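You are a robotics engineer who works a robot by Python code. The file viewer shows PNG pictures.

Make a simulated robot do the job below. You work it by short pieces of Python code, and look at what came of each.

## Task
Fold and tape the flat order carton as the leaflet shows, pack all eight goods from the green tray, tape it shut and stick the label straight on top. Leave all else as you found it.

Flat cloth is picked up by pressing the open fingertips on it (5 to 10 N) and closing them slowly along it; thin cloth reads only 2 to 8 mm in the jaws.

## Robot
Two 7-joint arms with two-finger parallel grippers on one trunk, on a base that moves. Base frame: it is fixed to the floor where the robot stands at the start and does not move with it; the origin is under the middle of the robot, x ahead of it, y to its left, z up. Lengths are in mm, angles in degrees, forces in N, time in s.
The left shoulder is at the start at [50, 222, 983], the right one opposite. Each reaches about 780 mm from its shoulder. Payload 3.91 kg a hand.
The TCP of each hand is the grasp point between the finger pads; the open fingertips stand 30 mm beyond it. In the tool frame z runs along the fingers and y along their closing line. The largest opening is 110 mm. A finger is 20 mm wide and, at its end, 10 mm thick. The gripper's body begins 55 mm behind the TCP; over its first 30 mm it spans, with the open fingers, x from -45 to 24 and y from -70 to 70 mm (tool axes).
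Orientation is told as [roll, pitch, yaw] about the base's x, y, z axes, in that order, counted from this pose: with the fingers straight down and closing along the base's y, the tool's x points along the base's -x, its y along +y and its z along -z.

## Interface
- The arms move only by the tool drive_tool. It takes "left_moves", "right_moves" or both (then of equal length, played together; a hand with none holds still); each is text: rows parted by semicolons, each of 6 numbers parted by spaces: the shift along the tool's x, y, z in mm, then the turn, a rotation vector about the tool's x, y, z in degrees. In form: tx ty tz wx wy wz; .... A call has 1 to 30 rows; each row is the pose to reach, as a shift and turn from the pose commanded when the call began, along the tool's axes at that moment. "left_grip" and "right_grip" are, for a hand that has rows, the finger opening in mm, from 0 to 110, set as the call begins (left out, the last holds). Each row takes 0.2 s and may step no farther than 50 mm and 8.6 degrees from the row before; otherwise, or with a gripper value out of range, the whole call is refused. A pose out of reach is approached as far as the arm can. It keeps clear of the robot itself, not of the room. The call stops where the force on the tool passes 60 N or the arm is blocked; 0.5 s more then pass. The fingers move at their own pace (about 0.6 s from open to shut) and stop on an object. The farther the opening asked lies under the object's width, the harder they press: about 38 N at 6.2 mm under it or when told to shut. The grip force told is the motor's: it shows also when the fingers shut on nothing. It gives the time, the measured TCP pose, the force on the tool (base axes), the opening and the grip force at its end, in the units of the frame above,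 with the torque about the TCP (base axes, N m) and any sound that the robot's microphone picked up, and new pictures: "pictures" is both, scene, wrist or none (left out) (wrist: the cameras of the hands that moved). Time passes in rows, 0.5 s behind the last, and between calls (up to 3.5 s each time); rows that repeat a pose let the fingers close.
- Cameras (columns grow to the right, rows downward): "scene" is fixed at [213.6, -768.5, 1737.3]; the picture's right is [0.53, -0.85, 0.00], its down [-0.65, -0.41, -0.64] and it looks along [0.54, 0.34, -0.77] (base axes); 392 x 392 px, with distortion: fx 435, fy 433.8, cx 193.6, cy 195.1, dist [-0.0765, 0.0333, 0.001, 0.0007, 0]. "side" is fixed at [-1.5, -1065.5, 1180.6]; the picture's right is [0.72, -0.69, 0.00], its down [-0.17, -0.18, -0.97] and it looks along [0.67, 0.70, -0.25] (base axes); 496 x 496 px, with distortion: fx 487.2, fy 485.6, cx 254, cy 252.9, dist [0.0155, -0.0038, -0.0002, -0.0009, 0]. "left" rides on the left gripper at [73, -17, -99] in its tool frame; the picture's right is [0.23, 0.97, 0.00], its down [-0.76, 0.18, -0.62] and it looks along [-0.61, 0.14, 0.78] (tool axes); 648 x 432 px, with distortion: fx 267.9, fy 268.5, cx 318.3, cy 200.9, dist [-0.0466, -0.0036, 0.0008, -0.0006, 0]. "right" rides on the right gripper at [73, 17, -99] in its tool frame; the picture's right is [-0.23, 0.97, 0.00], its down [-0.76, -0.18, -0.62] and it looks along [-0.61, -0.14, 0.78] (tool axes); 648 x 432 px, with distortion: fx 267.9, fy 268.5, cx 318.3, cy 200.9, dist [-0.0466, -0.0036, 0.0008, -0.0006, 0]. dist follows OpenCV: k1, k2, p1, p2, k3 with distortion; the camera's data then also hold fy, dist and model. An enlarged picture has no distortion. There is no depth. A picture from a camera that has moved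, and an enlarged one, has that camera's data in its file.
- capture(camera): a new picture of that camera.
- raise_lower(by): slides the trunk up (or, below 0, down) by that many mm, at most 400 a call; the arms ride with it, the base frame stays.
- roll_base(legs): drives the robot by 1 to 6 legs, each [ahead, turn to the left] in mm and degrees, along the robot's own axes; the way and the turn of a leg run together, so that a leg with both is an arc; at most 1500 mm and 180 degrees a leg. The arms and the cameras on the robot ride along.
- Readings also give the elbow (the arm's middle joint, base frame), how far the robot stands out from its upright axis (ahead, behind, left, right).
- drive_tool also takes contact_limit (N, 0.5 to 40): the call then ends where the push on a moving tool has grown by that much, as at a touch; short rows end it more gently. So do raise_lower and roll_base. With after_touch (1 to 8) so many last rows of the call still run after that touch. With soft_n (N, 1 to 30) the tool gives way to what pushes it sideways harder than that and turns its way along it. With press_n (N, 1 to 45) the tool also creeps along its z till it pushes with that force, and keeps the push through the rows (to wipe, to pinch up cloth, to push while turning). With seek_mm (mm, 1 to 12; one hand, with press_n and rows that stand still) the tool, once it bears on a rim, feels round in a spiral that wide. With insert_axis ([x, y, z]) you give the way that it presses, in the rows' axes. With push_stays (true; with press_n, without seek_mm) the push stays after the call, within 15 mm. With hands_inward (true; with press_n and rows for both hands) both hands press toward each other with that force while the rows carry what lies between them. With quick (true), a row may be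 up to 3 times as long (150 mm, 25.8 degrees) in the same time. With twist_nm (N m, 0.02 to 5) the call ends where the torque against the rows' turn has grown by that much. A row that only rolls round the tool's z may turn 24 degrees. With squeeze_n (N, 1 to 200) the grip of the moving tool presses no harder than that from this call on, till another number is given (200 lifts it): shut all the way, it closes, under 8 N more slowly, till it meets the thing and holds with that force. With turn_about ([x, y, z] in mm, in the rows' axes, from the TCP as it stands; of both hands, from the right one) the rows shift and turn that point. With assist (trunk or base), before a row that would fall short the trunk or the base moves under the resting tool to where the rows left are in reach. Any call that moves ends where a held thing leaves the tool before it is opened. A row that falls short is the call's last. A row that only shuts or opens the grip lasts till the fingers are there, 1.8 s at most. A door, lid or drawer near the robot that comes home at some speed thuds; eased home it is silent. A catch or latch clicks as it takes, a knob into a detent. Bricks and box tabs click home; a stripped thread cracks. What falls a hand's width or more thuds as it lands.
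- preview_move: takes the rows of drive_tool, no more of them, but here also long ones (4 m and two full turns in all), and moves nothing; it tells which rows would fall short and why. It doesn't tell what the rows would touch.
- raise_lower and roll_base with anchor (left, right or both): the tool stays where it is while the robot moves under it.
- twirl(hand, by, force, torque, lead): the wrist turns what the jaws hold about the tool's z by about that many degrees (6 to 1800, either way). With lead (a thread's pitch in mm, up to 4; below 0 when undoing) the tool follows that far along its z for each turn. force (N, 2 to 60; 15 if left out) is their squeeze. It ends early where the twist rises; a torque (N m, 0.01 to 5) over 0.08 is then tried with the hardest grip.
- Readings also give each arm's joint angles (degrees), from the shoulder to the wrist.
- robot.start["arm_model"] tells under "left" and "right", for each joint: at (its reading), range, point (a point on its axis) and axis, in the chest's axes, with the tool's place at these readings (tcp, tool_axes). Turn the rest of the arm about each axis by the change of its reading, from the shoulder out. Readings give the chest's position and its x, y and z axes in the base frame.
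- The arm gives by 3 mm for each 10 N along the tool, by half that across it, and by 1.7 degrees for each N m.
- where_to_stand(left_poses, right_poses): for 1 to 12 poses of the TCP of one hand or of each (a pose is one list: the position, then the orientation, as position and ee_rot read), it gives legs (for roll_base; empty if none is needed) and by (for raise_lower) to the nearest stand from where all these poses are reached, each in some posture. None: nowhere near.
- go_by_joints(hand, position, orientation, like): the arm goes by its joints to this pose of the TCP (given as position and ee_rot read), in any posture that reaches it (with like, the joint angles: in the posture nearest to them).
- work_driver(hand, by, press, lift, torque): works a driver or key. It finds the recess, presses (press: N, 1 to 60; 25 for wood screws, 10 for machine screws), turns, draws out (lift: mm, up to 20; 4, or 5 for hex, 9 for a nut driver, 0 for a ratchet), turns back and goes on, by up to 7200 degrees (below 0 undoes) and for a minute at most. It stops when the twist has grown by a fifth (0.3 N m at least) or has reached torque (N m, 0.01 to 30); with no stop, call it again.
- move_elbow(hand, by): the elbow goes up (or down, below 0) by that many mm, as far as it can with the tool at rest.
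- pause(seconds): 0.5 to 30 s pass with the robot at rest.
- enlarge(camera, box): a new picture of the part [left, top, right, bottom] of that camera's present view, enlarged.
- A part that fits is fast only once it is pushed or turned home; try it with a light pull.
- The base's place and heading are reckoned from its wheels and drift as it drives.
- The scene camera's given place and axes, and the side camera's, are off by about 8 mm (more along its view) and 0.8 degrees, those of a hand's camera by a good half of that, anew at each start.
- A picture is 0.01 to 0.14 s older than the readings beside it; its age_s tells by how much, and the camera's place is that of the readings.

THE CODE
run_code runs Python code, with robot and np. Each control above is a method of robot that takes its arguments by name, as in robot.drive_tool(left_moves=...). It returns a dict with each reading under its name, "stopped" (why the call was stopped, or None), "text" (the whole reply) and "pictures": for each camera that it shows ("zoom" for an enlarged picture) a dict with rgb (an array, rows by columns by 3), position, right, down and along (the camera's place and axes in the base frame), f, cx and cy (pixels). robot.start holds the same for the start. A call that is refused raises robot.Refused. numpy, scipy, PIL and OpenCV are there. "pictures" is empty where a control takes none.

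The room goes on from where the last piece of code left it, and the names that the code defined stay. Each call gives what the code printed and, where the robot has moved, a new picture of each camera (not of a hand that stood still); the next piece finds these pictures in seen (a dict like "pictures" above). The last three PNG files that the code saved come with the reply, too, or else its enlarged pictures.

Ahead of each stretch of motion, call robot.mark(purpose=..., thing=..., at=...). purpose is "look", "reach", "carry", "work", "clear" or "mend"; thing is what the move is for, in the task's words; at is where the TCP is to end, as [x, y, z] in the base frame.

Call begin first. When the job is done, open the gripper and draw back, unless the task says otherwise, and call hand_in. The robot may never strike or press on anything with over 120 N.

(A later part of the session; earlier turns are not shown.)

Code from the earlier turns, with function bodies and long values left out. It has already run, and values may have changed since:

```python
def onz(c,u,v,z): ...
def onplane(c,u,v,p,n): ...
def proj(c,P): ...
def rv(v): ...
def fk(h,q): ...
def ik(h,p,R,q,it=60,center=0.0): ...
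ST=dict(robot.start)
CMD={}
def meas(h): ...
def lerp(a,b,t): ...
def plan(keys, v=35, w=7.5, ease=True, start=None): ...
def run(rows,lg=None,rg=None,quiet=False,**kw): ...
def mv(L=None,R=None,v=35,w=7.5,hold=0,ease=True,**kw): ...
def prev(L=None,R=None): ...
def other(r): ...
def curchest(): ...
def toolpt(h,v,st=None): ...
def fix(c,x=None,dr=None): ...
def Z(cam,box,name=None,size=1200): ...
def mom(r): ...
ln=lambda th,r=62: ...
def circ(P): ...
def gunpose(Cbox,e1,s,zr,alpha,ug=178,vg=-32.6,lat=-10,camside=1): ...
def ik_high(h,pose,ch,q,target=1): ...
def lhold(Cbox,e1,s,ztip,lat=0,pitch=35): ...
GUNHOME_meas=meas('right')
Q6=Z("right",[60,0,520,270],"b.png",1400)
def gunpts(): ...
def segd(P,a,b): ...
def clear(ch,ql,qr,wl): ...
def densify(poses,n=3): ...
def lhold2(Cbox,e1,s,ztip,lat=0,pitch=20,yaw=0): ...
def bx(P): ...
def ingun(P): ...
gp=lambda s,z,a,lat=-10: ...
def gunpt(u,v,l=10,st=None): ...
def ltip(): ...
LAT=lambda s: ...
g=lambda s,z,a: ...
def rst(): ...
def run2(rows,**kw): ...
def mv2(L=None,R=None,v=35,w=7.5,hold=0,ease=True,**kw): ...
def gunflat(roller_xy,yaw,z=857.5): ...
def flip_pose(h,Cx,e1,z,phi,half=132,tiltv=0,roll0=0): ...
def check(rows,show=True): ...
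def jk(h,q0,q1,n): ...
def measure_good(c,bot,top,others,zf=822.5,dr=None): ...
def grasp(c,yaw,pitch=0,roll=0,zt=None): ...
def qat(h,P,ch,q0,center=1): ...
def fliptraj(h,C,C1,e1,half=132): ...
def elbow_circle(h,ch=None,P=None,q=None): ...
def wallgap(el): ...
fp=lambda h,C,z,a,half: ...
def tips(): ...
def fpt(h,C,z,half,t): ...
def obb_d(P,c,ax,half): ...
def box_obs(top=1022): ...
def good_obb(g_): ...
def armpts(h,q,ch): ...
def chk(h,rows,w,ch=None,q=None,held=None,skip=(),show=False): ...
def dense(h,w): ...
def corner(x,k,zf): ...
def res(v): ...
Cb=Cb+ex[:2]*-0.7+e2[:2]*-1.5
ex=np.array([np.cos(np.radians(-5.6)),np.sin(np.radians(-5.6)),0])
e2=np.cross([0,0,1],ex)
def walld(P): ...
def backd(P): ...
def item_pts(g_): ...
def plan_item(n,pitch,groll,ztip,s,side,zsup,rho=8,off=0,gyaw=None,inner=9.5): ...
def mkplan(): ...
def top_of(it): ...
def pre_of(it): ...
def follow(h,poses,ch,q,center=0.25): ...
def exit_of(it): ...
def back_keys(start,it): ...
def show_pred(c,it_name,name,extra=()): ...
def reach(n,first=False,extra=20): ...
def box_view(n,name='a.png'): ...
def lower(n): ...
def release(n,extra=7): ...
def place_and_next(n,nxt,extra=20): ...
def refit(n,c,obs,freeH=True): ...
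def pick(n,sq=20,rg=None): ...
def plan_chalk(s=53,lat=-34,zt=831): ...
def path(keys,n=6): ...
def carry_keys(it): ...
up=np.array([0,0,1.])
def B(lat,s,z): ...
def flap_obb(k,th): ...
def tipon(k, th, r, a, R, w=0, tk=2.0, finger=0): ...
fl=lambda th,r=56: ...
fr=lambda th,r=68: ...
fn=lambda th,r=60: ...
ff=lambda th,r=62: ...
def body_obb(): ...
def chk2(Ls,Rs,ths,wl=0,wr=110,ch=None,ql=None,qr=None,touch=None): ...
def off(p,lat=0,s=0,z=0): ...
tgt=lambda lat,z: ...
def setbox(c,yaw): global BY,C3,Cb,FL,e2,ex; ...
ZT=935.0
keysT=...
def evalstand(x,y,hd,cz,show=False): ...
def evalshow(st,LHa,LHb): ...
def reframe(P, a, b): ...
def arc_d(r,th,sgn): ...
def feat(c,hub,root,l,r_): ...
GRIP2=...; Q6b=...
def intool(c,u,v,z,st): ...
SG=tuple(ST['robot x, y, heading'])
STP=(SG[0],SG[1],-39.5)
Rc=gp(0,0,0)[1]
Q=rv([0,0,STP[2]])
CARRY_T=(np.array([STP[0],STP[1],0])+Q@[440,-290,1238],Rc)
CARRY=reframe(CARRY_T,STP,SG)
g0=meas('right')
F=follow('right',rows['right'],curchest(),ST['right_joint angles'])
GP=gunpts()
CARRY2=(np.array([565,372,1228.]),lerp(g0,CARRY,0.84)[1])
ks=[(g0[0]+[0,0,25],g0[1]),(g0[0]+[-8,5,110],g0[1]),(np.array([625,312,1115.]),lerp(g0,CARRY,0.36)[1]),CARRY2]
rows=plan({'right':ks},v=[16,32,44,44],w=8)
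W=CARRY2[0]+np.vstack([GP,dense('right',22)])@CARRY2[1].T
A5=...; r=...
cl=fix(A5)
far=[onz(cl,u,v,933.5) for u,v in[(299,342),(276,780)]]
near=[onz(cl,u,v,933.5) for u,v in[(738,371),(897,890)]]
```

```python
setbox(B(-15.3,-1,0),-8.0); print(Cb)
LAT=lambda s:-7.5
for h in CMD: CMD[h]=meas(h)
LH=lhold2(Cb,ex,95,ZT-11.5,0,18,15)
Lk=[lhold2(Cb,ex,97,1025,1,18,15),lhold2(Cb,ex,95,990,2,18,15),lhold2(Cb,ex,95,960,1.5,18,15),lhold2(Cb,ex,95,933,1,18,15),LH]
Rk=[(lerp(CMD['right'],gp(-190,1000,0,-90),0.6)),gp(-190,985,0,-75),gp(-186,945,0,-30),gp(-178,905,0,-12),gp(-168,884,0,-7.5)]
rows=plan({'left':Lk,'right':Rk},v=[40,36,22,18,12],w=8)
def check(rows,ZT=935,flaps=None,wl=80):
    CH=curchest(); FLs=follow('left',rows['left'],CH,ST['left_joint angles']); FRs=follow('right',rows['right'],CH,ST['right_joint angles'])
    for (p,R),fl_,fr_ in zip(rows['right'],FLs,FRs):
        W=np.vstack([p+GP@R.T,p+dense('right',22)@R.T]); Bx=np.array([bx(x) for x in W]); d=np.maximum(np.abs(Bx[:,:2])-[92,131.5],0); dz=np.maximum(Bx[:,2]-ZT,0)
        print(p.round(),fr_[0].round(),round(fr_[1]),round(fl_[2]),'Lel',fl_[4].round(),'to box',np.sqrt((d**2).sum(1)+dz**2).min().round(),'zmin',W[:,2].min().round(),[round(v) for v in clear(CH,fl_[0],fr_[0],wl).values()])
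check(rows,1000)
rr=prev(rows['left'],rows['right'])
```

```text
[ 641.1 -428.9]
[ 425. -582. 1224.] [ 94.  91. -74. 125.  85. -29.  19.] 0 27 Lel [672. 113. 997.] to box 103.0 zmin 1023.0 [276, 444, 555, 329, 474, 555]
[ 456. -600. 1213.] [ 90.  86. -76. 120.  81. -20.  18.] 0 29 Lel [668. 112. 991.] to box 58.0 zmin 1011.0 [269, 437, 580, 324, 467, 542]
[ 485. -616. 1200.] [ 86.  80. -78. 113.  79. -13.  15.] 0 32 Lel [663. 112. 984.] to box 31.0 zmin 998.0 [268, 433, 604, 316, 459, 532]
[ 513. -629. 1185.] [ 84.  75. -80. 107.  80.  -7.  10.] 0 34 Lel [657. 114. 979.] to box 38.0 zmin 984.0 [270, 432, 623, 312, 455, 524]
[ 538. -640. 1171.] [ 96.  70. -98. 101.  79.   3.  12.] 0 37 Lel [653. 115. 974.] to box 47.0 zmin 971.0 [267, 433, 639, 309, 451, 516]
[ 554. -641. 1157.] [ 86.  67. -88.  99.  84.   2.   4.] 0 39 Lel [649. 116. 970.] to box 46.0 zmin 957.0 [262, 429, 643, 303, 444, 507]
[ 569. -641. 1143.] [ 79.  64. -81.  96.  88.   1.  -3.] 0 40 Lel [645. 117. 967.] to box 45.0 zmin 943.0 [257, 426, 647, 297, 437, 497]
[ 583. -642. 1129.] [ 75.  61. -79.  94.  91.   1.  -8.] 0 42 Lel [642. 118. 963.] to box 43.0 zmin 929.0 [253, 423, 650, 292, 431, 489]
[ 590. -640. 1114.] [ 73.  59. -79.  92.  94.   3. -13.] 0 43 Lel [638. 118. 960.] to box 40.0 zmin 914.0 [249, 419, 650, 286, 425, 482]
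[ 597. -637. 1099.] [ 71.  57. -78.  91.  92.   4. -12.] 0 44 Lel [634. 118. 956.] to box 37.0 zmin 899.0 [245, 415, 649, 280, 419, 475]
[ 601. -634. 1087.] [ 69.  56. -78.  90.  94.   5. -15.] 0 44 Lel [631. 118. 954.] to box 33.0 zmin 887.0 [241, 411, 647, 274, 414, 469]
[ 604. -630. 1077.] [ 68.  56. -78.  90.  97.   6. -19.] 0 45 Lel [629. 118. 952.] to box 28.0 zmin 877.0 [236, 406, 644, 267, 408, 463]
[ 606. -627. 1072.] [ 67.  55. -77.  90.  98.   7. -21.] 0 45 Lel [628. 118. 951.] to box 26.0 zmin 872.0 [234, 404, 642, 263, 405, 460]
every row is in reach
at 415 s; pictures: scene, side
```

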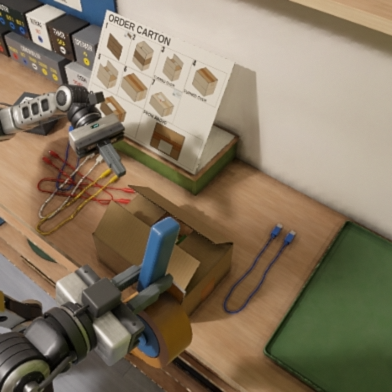

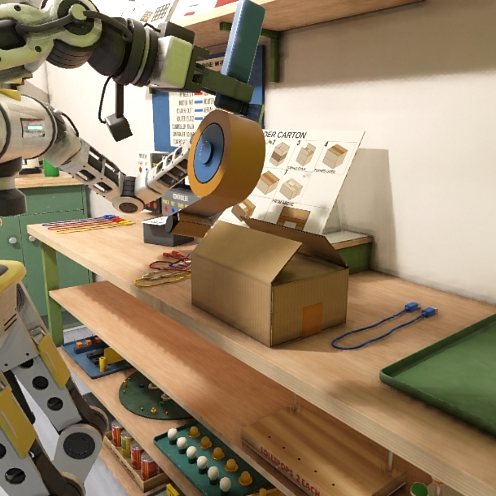

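```python
CH=curchest(); q0=np.array(ST['right_joint angles']); p,R=meas('right')
qs=[]; q=q0.copy()
for t in np.linspace(0,1,9)[1:]:
    q=q0+(np.array([35,45,-5,128,50,-50,20])-q0)*t
    q,e,a=ik('right',CH[1].T@(p-CH[0]),CH[1].T@R,q,it=40,center=0); el=CH[1]@fk('right',q)[2][3]+CH[0]
    F=follow('right',rows['right']+[gp(*k,-7.5) for k in keysT],CH,q)
    print(q.round(),round(e,1),el.round(),'| q6',[round(f[0][5]) for f in F[::3]],'min margin',round(min(f[2] for f in F)),F[12][4].round())
```

```text
[ 88.  94. -65. 127.  88. -33.  19.] 0.0 [ -40. -492. 1184.] | q6 [-29, -9, -2, 0, -2, -23, -49, -65, -68, -63, -62] min margin 14 [ 135. -541. 1067.]
[ 78.  94. -56. 127.  89. -32.  20.] 0.2 [ -42. -491. 1188.] | q6 [-29, -11, -5, 0, -3, -23, -49, -65, -68, -63, -62] min margin 14 [ 135. -541. 1067.]
[ 67.  95. -46. 127.  89. -31.  20.] 0.0 [ -43. -489. 1193.] | q6 [-28, -14, -9, -5, -4, -23, -49, -65, -68, -63, -62] min margin 14 [ 136. -539. 1062.]
[ 56.  96. -35. 127.  90. -29.  20.] 0.2 [ -45. -487. 1201.] | q6 [-28, -18, -14, -10, -8, -21, -49, -65, -69, -64, -62] min margin 14 [ 139. -531. 1045.]
[ 40. 100. -22. 127.  92. -25.  19.] 0.0 [ -49. -480. 1221.] | q6 [-26, -26, -22, -19, -16, -25, -49, -64, -68, -63, -62] min margin 14 [ 149. -513. 1012.]
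[ 14.  76.  18. 127.  82. -49.  17.] 0.2 [  -8. -508. 1115.] | q6 [-42, -29, -25, -21, -18, -27, -50, -64, -67, -63, -61] min margin 14 [ 153. -507. 1004.]
[ 17.  73.  16. 127.  81. -52.  17.] 0.0 [  -1. -510. 1105.] | q6 [-46, -31, -27, -23, -20, -28, -50, -63, -67, -62, -61] min margin 14 [ 157. -502.  997.]
[ 24.  64.  15. 127.  78. -61.  15.] 0.0 [  30. -514. 1070.] | q6 [-57, -40, -34, -29, -27, -33, -51, -62, -66, -62, -61] min margin 13 [ 172. -484.  976.]
at 415 s; pictures: none, as the robot has not moved
```

```python
for o in elbow_circle('right'): print(o)
F=follow('right',rows['right'][:3],CH,q0); print()
for o in elbow_circle('right',q=F[-1][0]): print(o)
```

```text
(array([ 169.,   97., -142.,  128.,   86.,  -41.,   19.]), array([ -30., -499., 1150.]), 1)
(array([ 169.,   97., -142.,  128.,   86.,  -41.,   19.]), array([ -30., -499., 1150.]), 1)
(array([ 169.,   97., -142.,  128.,   86.,  -41.,   19.]), array([ -30., -499., 1150.]), 1)
(array([ 169.,   97., -142.,  128.,   86.,  -41.,   19.]), array([ -30., -499., 1150.]), 1)
(array([ 169.,   97., -142.,  128.,   86.,  -41.,   19.]), array([ -30., -499., 1150.]), 1)
(array([ 169.,   97., -142.,  128.,   86.,  -41.,   19.]), array([ -30., -499., 1150.]), 1)
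(array([ 165.,   96., -139.,  128.,   86.,  -40.,   19.]), array([ -32., -498., 1153.]), 5)
(array([ 157.,   95., -131.,  128.,   86.,  -39.,   19.]), array([ -34., -496., 1159.]), 13)
(array([ 148.,   95., -123.,  128.,   87.,  -38.,   19.]), array([ -36., -495., 1163.]), 16)
(array([ 139.,   94., -115.,  128.,   87.,  -37.,   19.]), array([ -37., -494., 1167.]), 16)
(array([ 130.,   94., -106.,  128.,   87.,  -36.,   19.]), array([ -39., -494., 1170.]), 16)
(array([122.,  94., -98., 128.,  88., -35.,  19.]), array([ -40., -493., 1173.]), 16)
(array([113.,  94., -90., 128.,  88., -35.,  19.]), array([ -40., -492., 1176.]), 16)
(array([105.,  94., -81., 128.,  88., -34.,  19.]), array([ -41., -491., 1179.]), 16)
(array([ 87.,  94., -65., 128.,  89., -33.,  19.]), array([ -43., -489., 1185.]), 16)
(array([ 79.,  95., -57., 128.,  89., -32.,  19.]), array([ -44., -488., 1188.]), 16)
(array([ 70.,  95., -48., 128.,  89., -31.,  19.]), array([ -46., -487., 1193.]), 16)
(array([ 61.,  96., -40., 128.,  90., -30.,  19.]), array([ -47., -485., 1199.]), 16)
(array([ 52.,  98., -33., 128.,  91., -28.,  19.]), array([ -49., -482., 1208.]), 16)
(array([ 44., 100., -26., 128.,  92., -25.,  19.]), array([ -51., -478., 1221.]), 16)
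(array([ 36., 104., -20., 128.,  95., -21.,  19.]), array([ -53., -471., 1241.]), 16)
(array([ 30., 109., -17., 128.,  99., -15.,  16.]), array([ -53., -462., 1266.]), 16)
(array([ 26., 114., -16., 128., 106., -11.,  12.]), array([ -50., -453., 1286.]), 16)
(array([ 24., 116., -16., 128., 115.,  -8.,   5.]), array([ -48., -447., 1300.]), 16)
(array([ 23., 118., -16., 128., 123.,  -6.,  -3.]), array([ -46., -444., 1308.]), 16)
(array([ 23., 119., -16., 128., 132.,  -5., -11.]), array([ -44., -441., 1314.]), 16)
(array([ 22., 120., -16., 128., 140.,  -4., -19.]), array([ -43., -440., 1318.]), 16)
(array([ 22., 121., -16., 128., 149.,  -4., -28.]), array([ -42., -438., 1321.]), 15)

(array([ 37.,  19.,  18., 113.,  58., -78., -18.]), array([ 229., -459.,  965.]), 31)
(array([ 35.,  26.,  14., 113.,  61., -72., -14.]), array([ 196., -474.,  969.]), 31)
(array([ 33.,  33.,  10., 113.,  65., -65., -11.]), array([ 164., -488.,  979.]), 31)
(array([ 32.,  40.,   6., 113.,  68., -58.,  -7.]), array([ 133., -500.,  995.]), 31)
(array([ 32.,  47.,   1., 113.,  71., -51.,  -4.]), array([ 105., -510., 1015.]), 31)
(array([ 32.,  54.,  -4., 113.,  73., -44.,  -1.]), array([  80., -519., 1039.]), 31)
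(array([ 34.,  61., -10., 113.,  75., -37.,   2.]), array([  60., -525., 1064.]), 31)
(array([ 37.,  67., -17., 113.,  77., -31.,   5.]), array([  45., -529., 1090.]), 31)
(array([ 42.,  71., -25., 113.,  78., -27.,   7.]), array([  35., -531., 1111.]), 31)
(array([ 48.,  75., -34., 113.,  79., -23.,   9.]), array([  29., -531., 1128.]), 31)
(array([ 55.,  77., -43., 113.,  79., -20.,  10.]), array([  25., -532., 1142.]), 31)
(array([ 63.,  78., -51., 113.,  79., -18.,  12.]), array([  22., -531., 1152.]), 31)
(array([ 70.,  79., -60., 113.,  79., -16.,  13.]), array([  20., -531., 1161.]), 31)
(array([ 78.,  80., -69., 113.,  79., -14.,  14.]), array([  19., -531., 1169.]), 31)
(array([ 94.,  81., -87., 113.,  79., -12.,  16.]), array([  17., -530., 1182.]), 31)
(array([102.,  81., -95., 113.,  78., -10.,  18.]), array([  17., -529., 1188.]), 31)
(array([ 110.,   80., -104.,  113.,   77.,   -9.,   19.]), array([  16., -529., 1195.]), 31)
(array([ 118.,   80., -113.,  113.,   76.,   -8.,   21.]), array([  16., -528., 1202.]), 31)
(array([ 125.,   79., -121.,  113.,   74.,   -6.,   25.]), array([  16., -527., 1209.]), 26)
(array([ 132.,   78., -129.,  113.,   70.,   -5.,   29.]), array([  16., -526., 1217.]), 18)
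(array([ 136.,   78., -133.,  113.,   64.,   -3.,   36.]), array([  16., -525., 1222.]), 14)
(array([ 139.,   77., -137.,  113.,   57.,   -3.,   44.]), array([  16., -525., 1227.]), 10)
(array([ 140.,   77., -139.,  113.,   49.,   -2.,   53.]), array([  17., -524., 1229.]), 8)
(array([ 141.,   76., -140.,  113.,   40.,   -2.,   61.]), array([  17., -524., 1231.]), 7)
(array([ 142.,   76., -141.,  113.,   32.,   -2.,   70.]), array([  17., -524., 1233.]), 6)
(array([ 143.,   76., -142.,  113.,   24.,   -2.,   78.]), array([  17., -524., 1234.]), 5)
(array([ 144.,   76., -143.,  113.,   15.,   -2.,   87.]), array([  17., -523., 1235.]), 4)
(array([ 144.,   75., -143.,  113.,    7.,   -2.,   95.]), array([  17., -523., 1237.]), 4)
at 415 s; pictures: none, as the robot has not moved
```

```python
k1=(gp(-195,1005,0,-130)[0],lerp(CMD['right'],gp(0,0,0),0.6)[1])
robot.mark(purpose='carry',thing='tape gun',at=k1[0].round().tolist())
r=mv(L=[Lk[0]],R=[k1],v=36,lg=80); print(ST['right_elbow'],ST['left_elbow'])
r=other(robot.move_elbow(hand='right',by=-190)); print(ST['right_elbow'],ST['right_joint angles'])
for h in CMD: CMD[h]=meas(h)
rows=plan({'left':Lk[1:],'right':Rk[1:]},v=[30,22,18,12],w=8); check(rows,1000)
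```

```text
t=416.0 stop=None
 l p[665.5, -309.1, 1043.7] e[-0.9, 71.9, 66.3] F[0.2, 0.1, -0.6] T[0.0, 0.01, -0.01] w80.5 g0.1 q[34, 37, -28, 108, 93, -56, 141]
 r p[480.0, -637.2, 1191.9] e[17.2, -84.0, -27.6] F[-0.1, -0.5, -3.7] T[0.06, -0.05, 0.03] w21.9 g38.1 q[86, 81, -79, 110, 94, -13, 0]
  left joints allow a turn about the tool's z of: [310.0, -30.0] | right joints allow a turn about the tool's z of: [170.0, -170.0] | stops so far: 1
[17.5, -528.6, 1173.8] [662.7, 111.5, 986.1]
t=418.6 stop=None
 l p[666.0, -309.0, 1043.9] e[-1.0, 71.9, 66.2] F[-0.3, 0.1, 0.1] T[-0.03, 0.0, -0.02] w80.5 g0.1 q[34, 37, -28, 108, 93, -56, 141]
 r p[479.9, -637.0, 1191.5] e[17.1, -84.0, -27.5] F[-0.6, -0.3, -4.1] T[0.08, -0.02, 0.0] w21.9 g38.2 q[32, 36, 10, 110, 68, -63, -13]
  stops so far: 1
base [254.7, -63.4, -39.9] chest [255.9, -61.1, 1176.1] out [578.0, 293.0, 466.0, 464.0]
[148.8, -494.7, 986.5] [32.3, 36.3, 9.9, 110.1, 68.2, -62.7, -12.7]
[ 493. -638. 1187.] [ 33.  35.   8. 108.  68. -60. -15.] 0 32 Lel [661. 111. 982.] to box 48.0 zmin 986.0 [286, 449, 627, 324, 471, 539]
[ 519. -639. 1179.] [ 34.  32.   5. 104.  68. -55. -20.] 0 35 Lel [655. 113. 976.] to box 47.0 zmin 978.0 [276, 440, 635, 315, 459, 525]
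[ 541. -640. 1168.] [ 35.  29.   2. 101.  68. -51. -24.] 0 37 Lel [650. 114. 971.] to box 47.0 zmin 968.0 [266, 432, 640, 308, 450, 511]
[ 556. -641. 1155.] [ 35.  28.   1.  98.  68. -49. -26.] 0 39 Lel [647. 115. 968.] to box 46.0 zmin 955.0 [261, 429, 643, 302, 443, 502]
[ 571. -642. 1142.] [ 35.  26.  -1.  96.  68. -47. -29.] 0 41 Lel [643. 116. 965.] to box 44.0 zmin 942.0 [257, 425, 647, 296, 436, 493]
[ 583. -641. 1128.] [ 35.  25.  -3.  94.  68. -45. -31.] 0 42 Lel [640. 117. 961.] to box 42.0 zmin 928.0 [253, 422, 649, 291, 430, 485]
[ 590. -639. 1113.] [ 34.  24.  -3.  92.  68. -43. -33.] 0 43 Lel [636. 117. 958.] to box 40.0 zmin 913.0 [249, 419, 649, 285, 424, 478]
[ 597. -637. 1098.] [ 33.  23.  -4.  91.  69. -41. -35.] 0 44 Lel [632. 118. 955.] to box 37.0 zmin 898.0 [245, 415, 649, 280, 419, 472]
[ 602. -634. 1087.] [ 33.  22.  -5.  90.  69. -40. -37.] 0 44 Lel [630. 118. 952.] to box 33.0 zmin 887.0 [241, 411, 647, 273, 414, 467]
[ 604. -630. 1077.] [ 32.  22.  -5.  90.  70. -39. -38.] 0 45 Lel [628. 118. 951.] to box 28.0 zmin 877.0 [236, 406, 643, 267, 408, 462]
[ 606. -627. 1072.] [ 31.  22.  -6.  90.  70. -38. -38.] 0 45 Lel [627. 117. 949.] to box 26.0 zmin 872.0 [234, 404, 642, 263, 405, 459]
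at 419 s; pictures: scene, right, left, side
```

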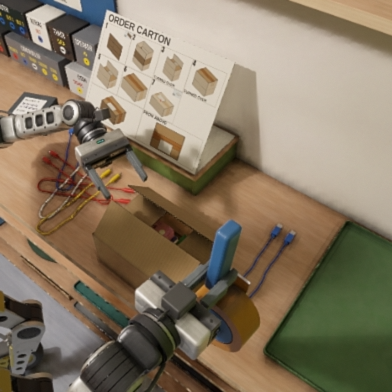

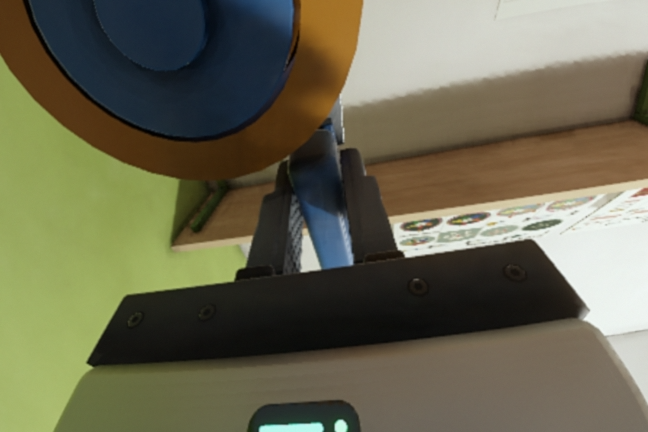

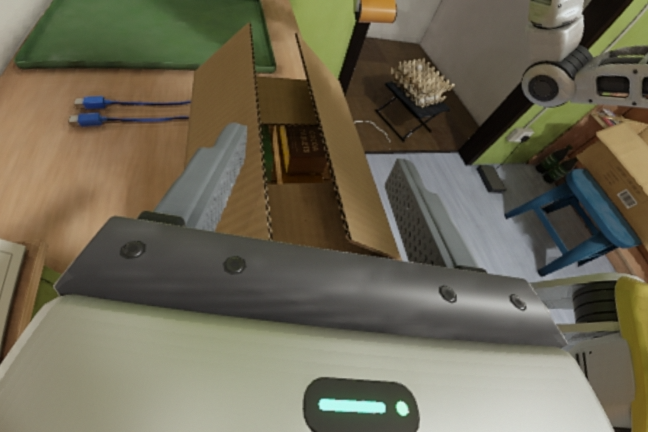

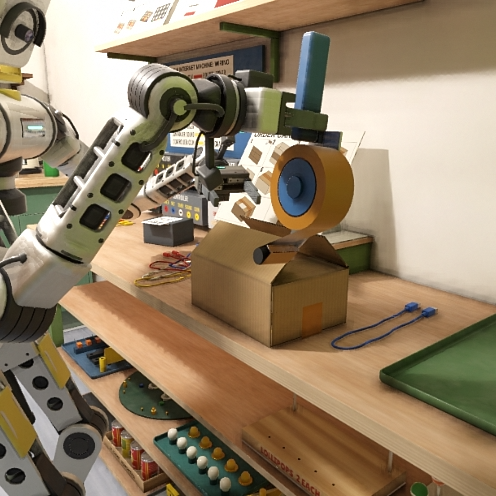

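```python
robot.mark(purpose='work',thing="carton's long top flaps: hold shut; tape gun to the end wall",at=Rk[-1][0].round().tolist())
for h in rows: rows[h]+=[rows[h][-1]]*1
r=run2(rows); rst(); print(ST['left_elbow'],ST['right_elbow'])
B1=Z('left',[120,0,480,250],'a.png',1300)
B2=Z('side',[180,190,400,360],'b.png',1300)
B3=Z('scene',[80,150,290,340],'c.png',1300)
```

```text
t=421.8 stop=None
 l p[663.4, -311.9, 952.4] e[0.2, 73.9, 66.9] F[0.1, 0.0, 18.3] T[-0.46, 0.22, -0.02] w80.5 g0.1 q[24, 33, -29, 99, 97, -52, 123]
 r p[607.4, -626.9, 1072.4] e[108.9, -89.9, -116.7] F[-0.1, 0.3, -3.6] T[0.1, -0.01, 0.01] w21.9 g38.3 q[31, 19, -3, 90, 68, -41, -40]
  left joints allow a turn about the tool's z of: [290.0, -50.0] | right joints allow a turn about the tool's z of: [230.0, -360.0] | stops so far: 1
roller [   4.2 -166.9  884.5] F(lat,s,z) [-0.1  0.3  0.6] Tx 0.1 | left F [0.1, 0.0, 18.3] [array([ 42.6,  81.9, 934.4]), array([-44.7, 105.8, 934.5])]
[629.2, 116.3, 949.2] [217.0, -441.0, 944.6]
at 422 s; pictures: scene, right, left, side, a.png, b.png, c.png
```

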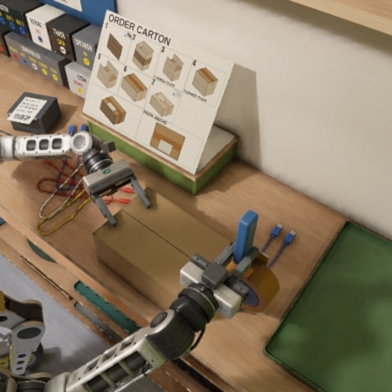

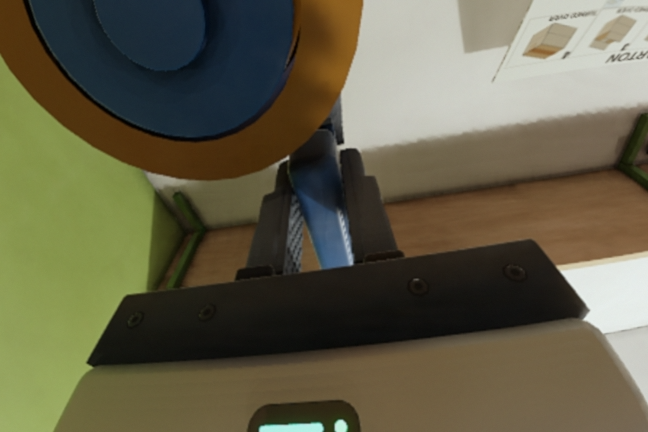

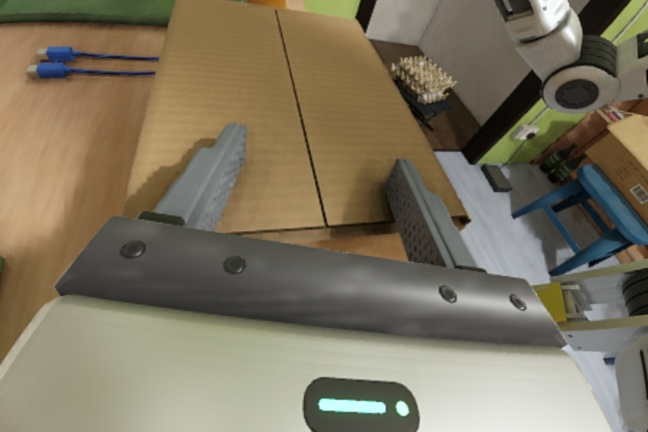

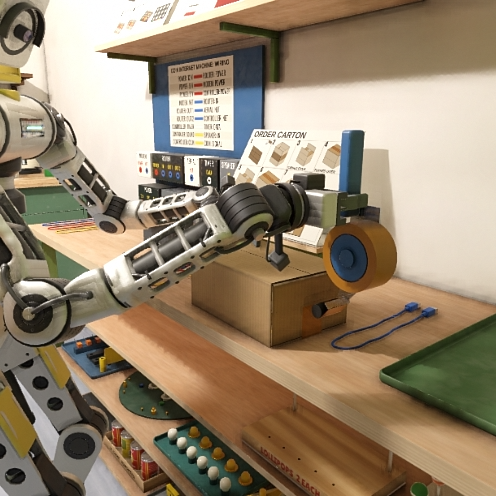

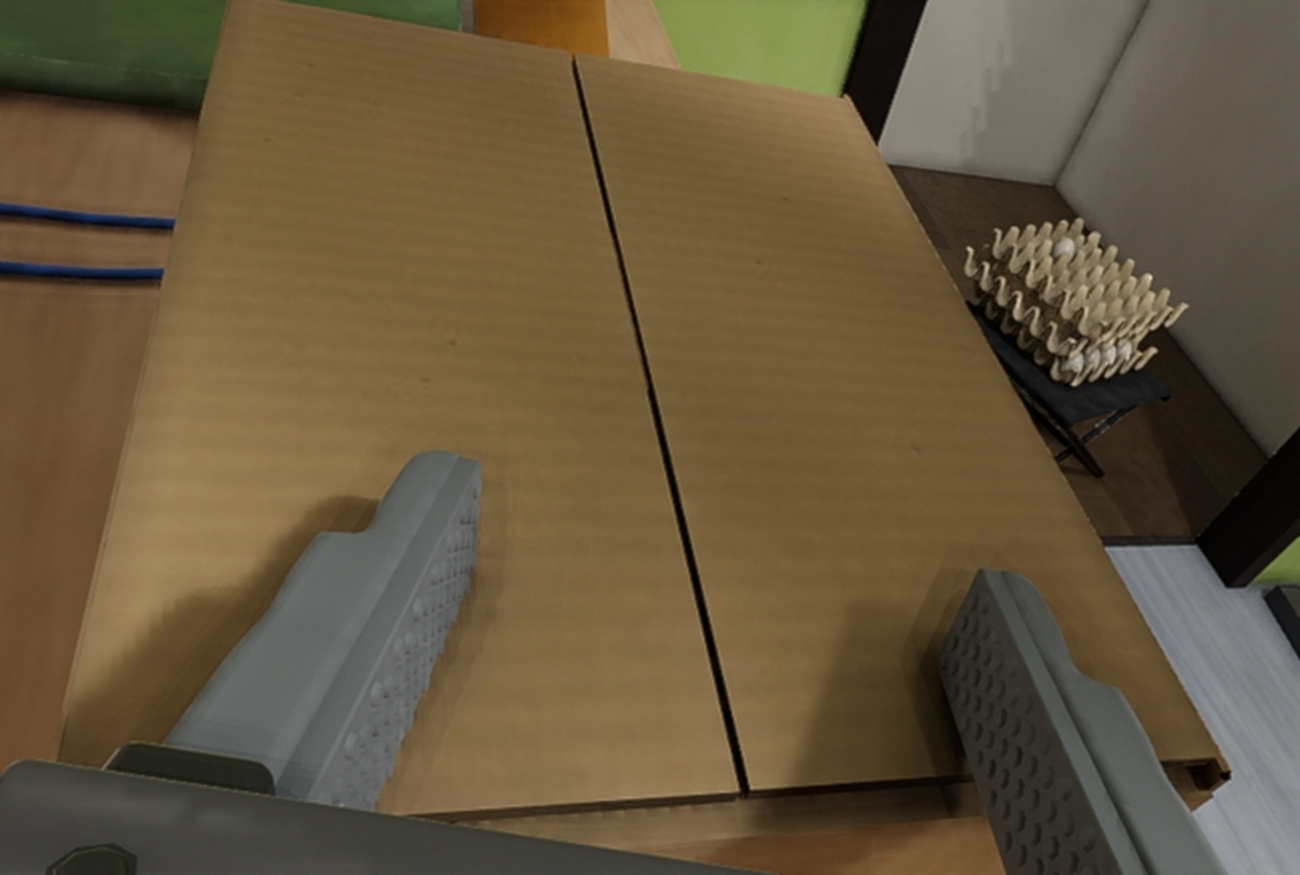

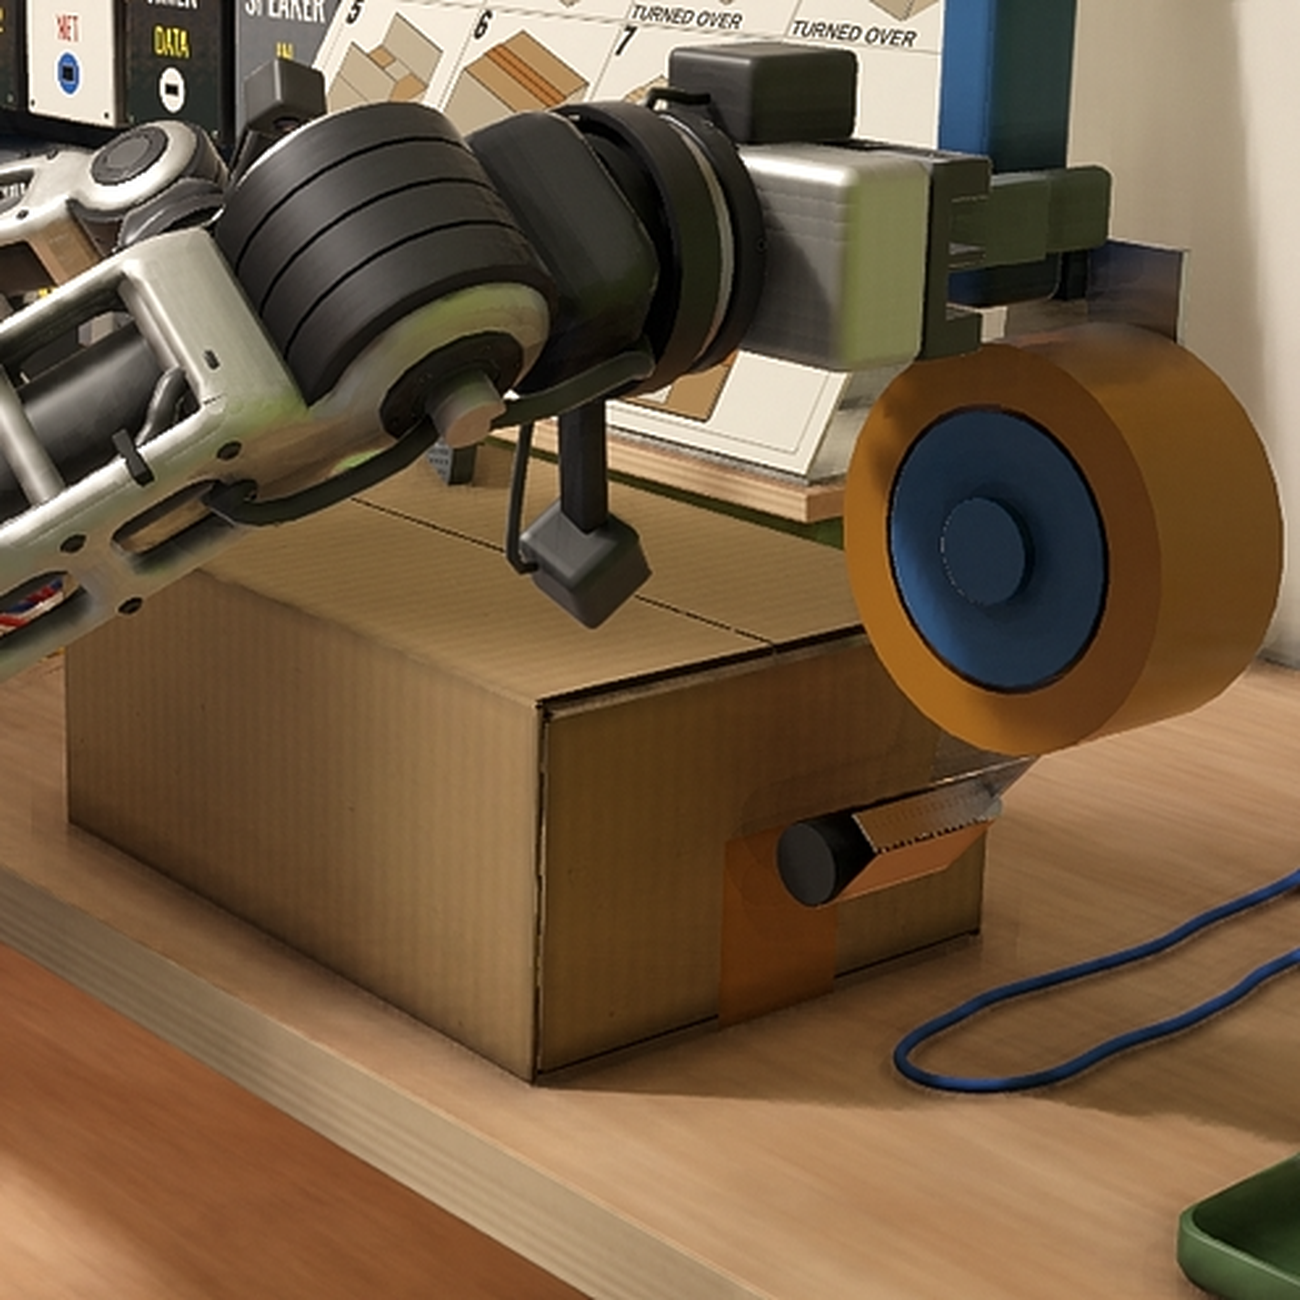

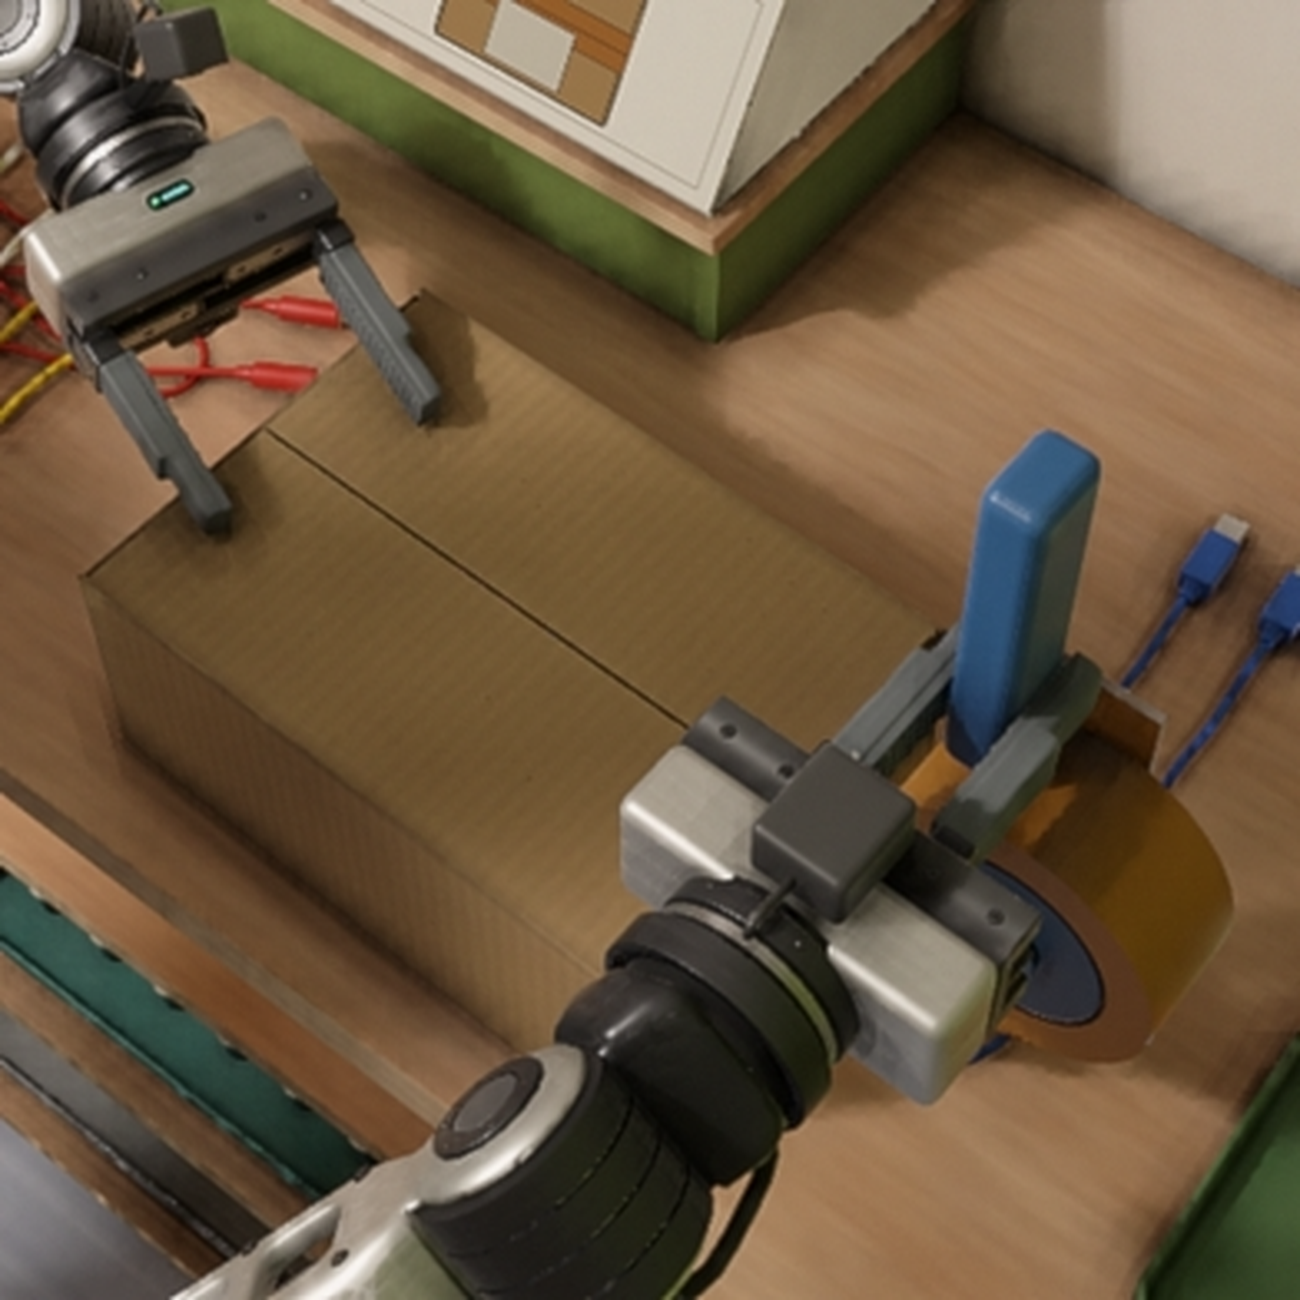

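```python
cl=fix(B1)
print('seam',[bx(onz(cl,u,v,935)) for u,v in[(744,796),(651,395),(574,55)]],'corners',[bx(onz(cl,u,v,933.5)) for u,v in[(848,96),(1229,773),(228,2)]])
for s_ in(-165,-172): print('tape edges',[bx(onplane(cl,u,v,B(0,s_,0),e2)) for u,v in[(473,20),(608,45),(461,20)]])
print('roller',bx(gunpt(0,0,10)))
cs=fix(B2)
Pw=onplane(cs,772,650,B(0,0,935),up); print('side seam end',bx(Pw),'near corner',bx(onz(cs,537,700,935)),'foot',bx(onz(cs,535,1085,820)))
print('roller face',bx(onplane(cs,806,863,gunpt(0,0,-16),ex)),'pred',bx(gunpt(0,0,-16)))
print('finger',proj(cs,toolpt('right',[-10,-21,30])),proj(cs,toolpt('right',[10,-21,30])),proj(cs,toolpt('right',[-10,21,30])),proj(cs,toolpt('right',[10,21,30])))
```

```text
seam [array([  1.8, 128.4, 935. ]), array([  1.5,  35.3, 935. ]), array([   0.3, -122.1,  935. ])] corners [array([ -92.1, -130.8,  933.5]), array([-90. , 130.1, 933.5]), array([  93.1, -122.3,  933.5])]
tape edges [array([  27.5, -165. ,  924.3]), array([ -16.7, -165. ,  924. ]), array([  31.2, -165. ,  923.7])]
tape edges [array([  27.2, -172. ,  921.8]), array([ -17.9, -172. ,  921.5]), array([  31. , -172. ,  921.2])]
roller [   4.2 -166.9  884.5]
side seam end [  -8.8 -139.1  935. ] near corner [ -93.2 -134.6  935. ] foot [ -92.2 -135.3  820. ]
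roller face [ -21.8 -169.3  881.7] pred [ -21.8 -167.   884.4]
finger [[1103.9  165.7]] [[1098.8  241.4]] [[982.8 148.4]] [[978.7 221.1]]
at 422 s; pictures: none, as the robot has not moved
```

```python
LAT=lambda s:-10.8+1.6*(s+130)/260
robot.mark(purpose='work',thing='tape gun on the top seam',at=g(-140,884,0)[0].round().tolist())
r=mv2(L=[LH]*3,R=[g(-152,884,0),g(-143,884,0),g(-137,884,0)],v=[9,5,3.5],ease=False,hold=1); rst()
B2=Z('side',[270,240,400,350],'b.png',1300)
```

```text
t=423.3 stop=None
 l p[663.3, -312.2, 952.4] e[0.1, 73.8, 67.0] F[-0.3, 0.2, 18.3] T[-0.4, 0.22, -0.01] w80.5 g0.0 q[24, 33, -29, 99, 97, -52, 123]
 r p[606.0, -596.8, 1074.3] e[-102.8, -88.3, 94.7] F[0.1, -5.1, -5.0] T[-0.67, 0.08, -0.07] w21.9 g38.1 q[27, 18, -4, 97, 62, -40, -35]
  left joints allow a turn about the tool's z of: [290.0, -50.0] | right joints allow a turn about the tool's z of: [180.0, -340.0] | heard: rip | stops so far: 1
roller [  -0.1 -143.1  885.5] F(lat,s,z) [ 0.8 -5.  -0.8] Tx -0.67 | left F [-0.3, 0.2, 18.3] [array([ 42.7,  81.7, 934.4]), array([-44.7, 105.3, 934.4])]
at 423 s; pictures: scene, right, side, b.png
```

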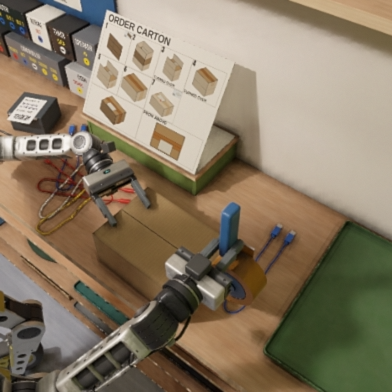

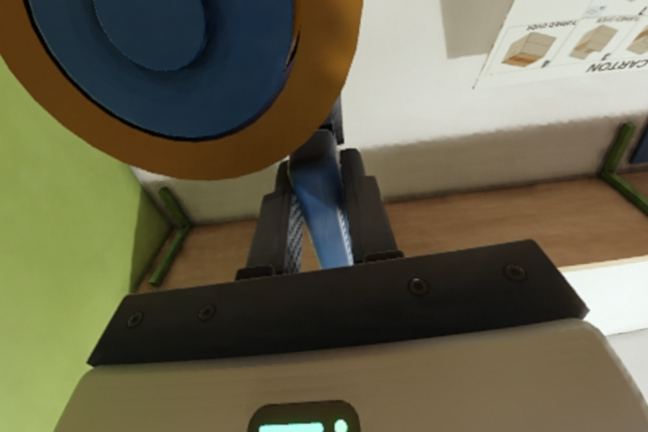

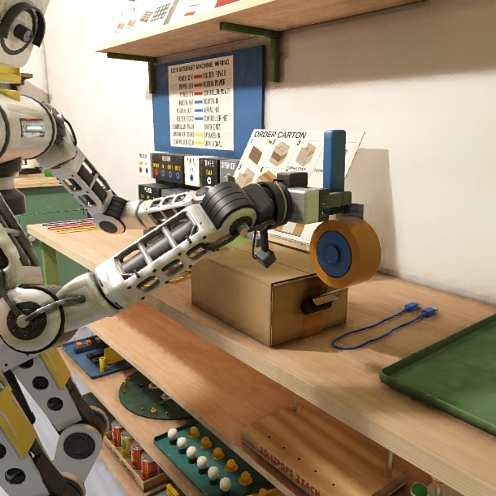

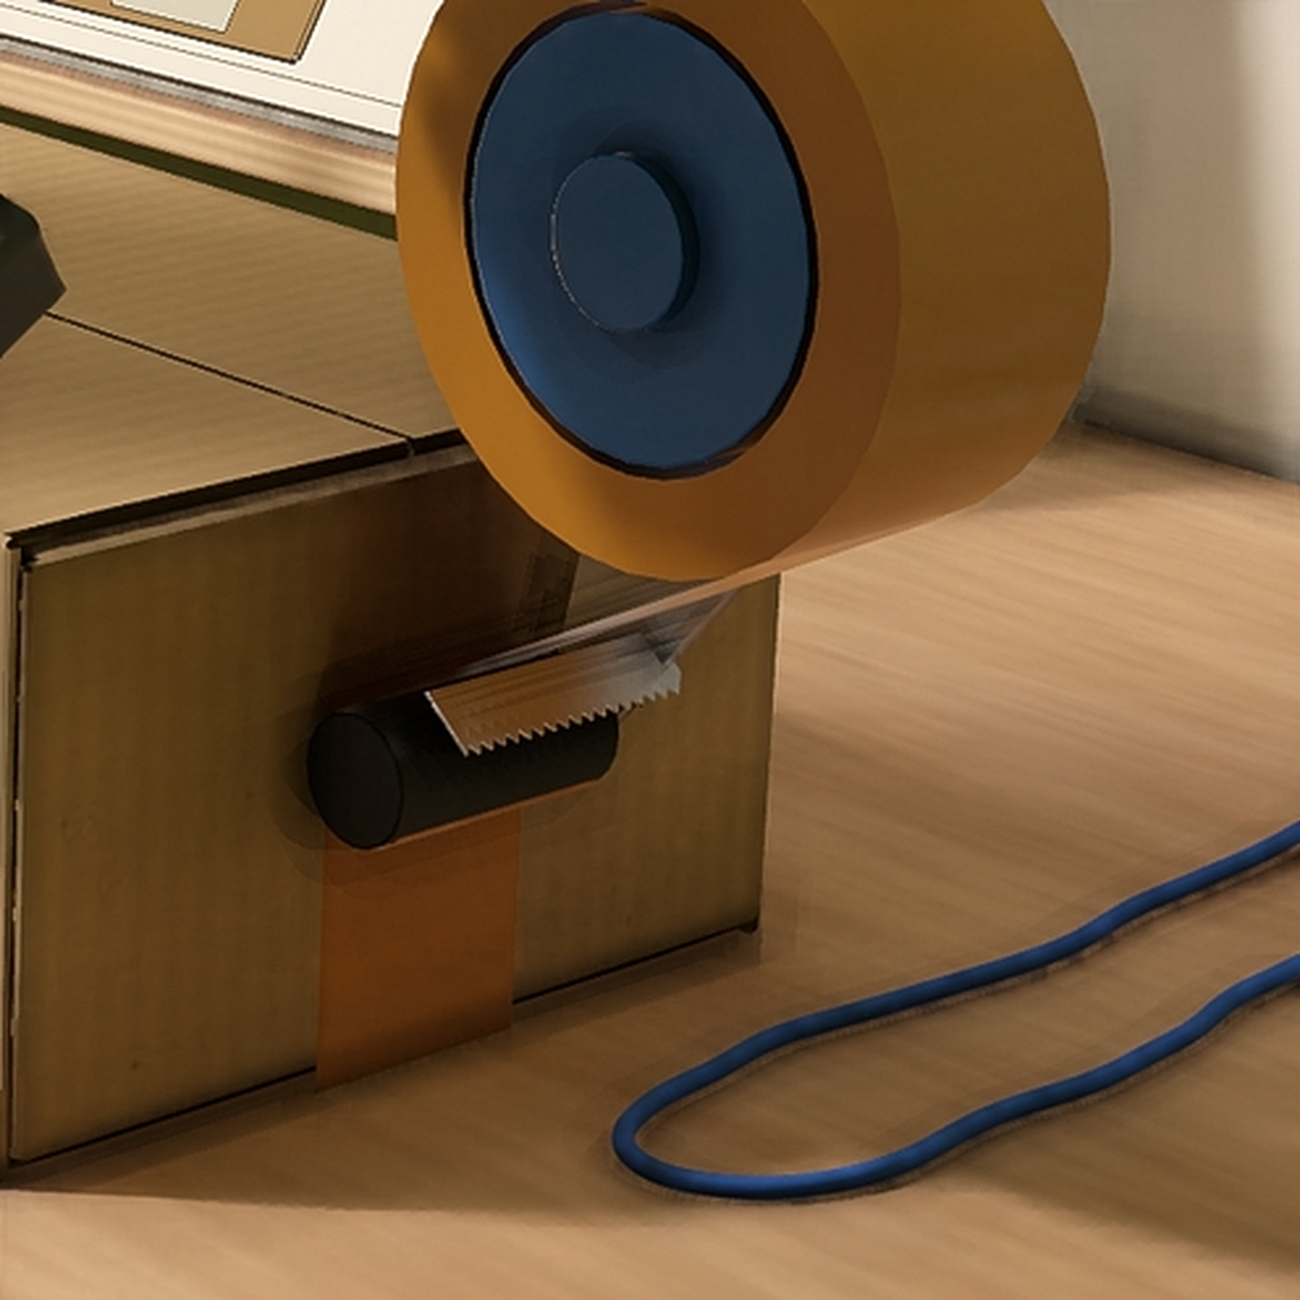

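```python
keys=[g(-136.5,894,0),g(-136.5,920,0),g(-136,930.5,0),g(-133,938.5,0),g(-127,942.5,0),g(-115,943,0),g(-10,943,2)]
robot.mark(purpose='work',thing='tape gun on the top seam',at=keys[-1][0].round().tolist())
r=mv2(L=[LH]*7,R=keys,v=[8,10,8,6,6,8,14],ease=False); rst()
B2=Z('side',[190,200,390,360],'b.png',1300)
B1=Z('left',[120,0,480,250],'a.png',1300)
```

```text
t=427.3 stop=None
 l p[663.0, -311.6, 952.4] e[0.1, 73.8, 67.0] F[0.8, 0.1, 17.2] T[-0.45, 0.17, -0.01] w80.5 g0.1 q[24, 33, -29, 99, 97, -52, 123]
 r p[624.7, -462.2, 1136.3] e[-108.6, -88.2, 100.7] F[-0.5, -0.9, 4.3] T[0.11, 0.08, -0.01] w21.9 g37.6 q[26, 4, -13, 118, 28, -52, -10]
  left joints allow a turn about the tool's z of: [290.0, -50.0] | right joints allow a turn about the tool's z of: [40.0, -320.0] | heard: rip, rip, rip | stops so far: 1
roller [  0.3  -7.4 947.5] F(lat,s,z) [-0.4 -1.   8.5] Tx 0.1 | left F [0.8, 0.1, 17.2] [array([ 42.3,  82.3, 934.4]), array([-45.1, 105.9, 934.4])]
at 427 s; pictures: scene, right, side, b.png, a.png
```

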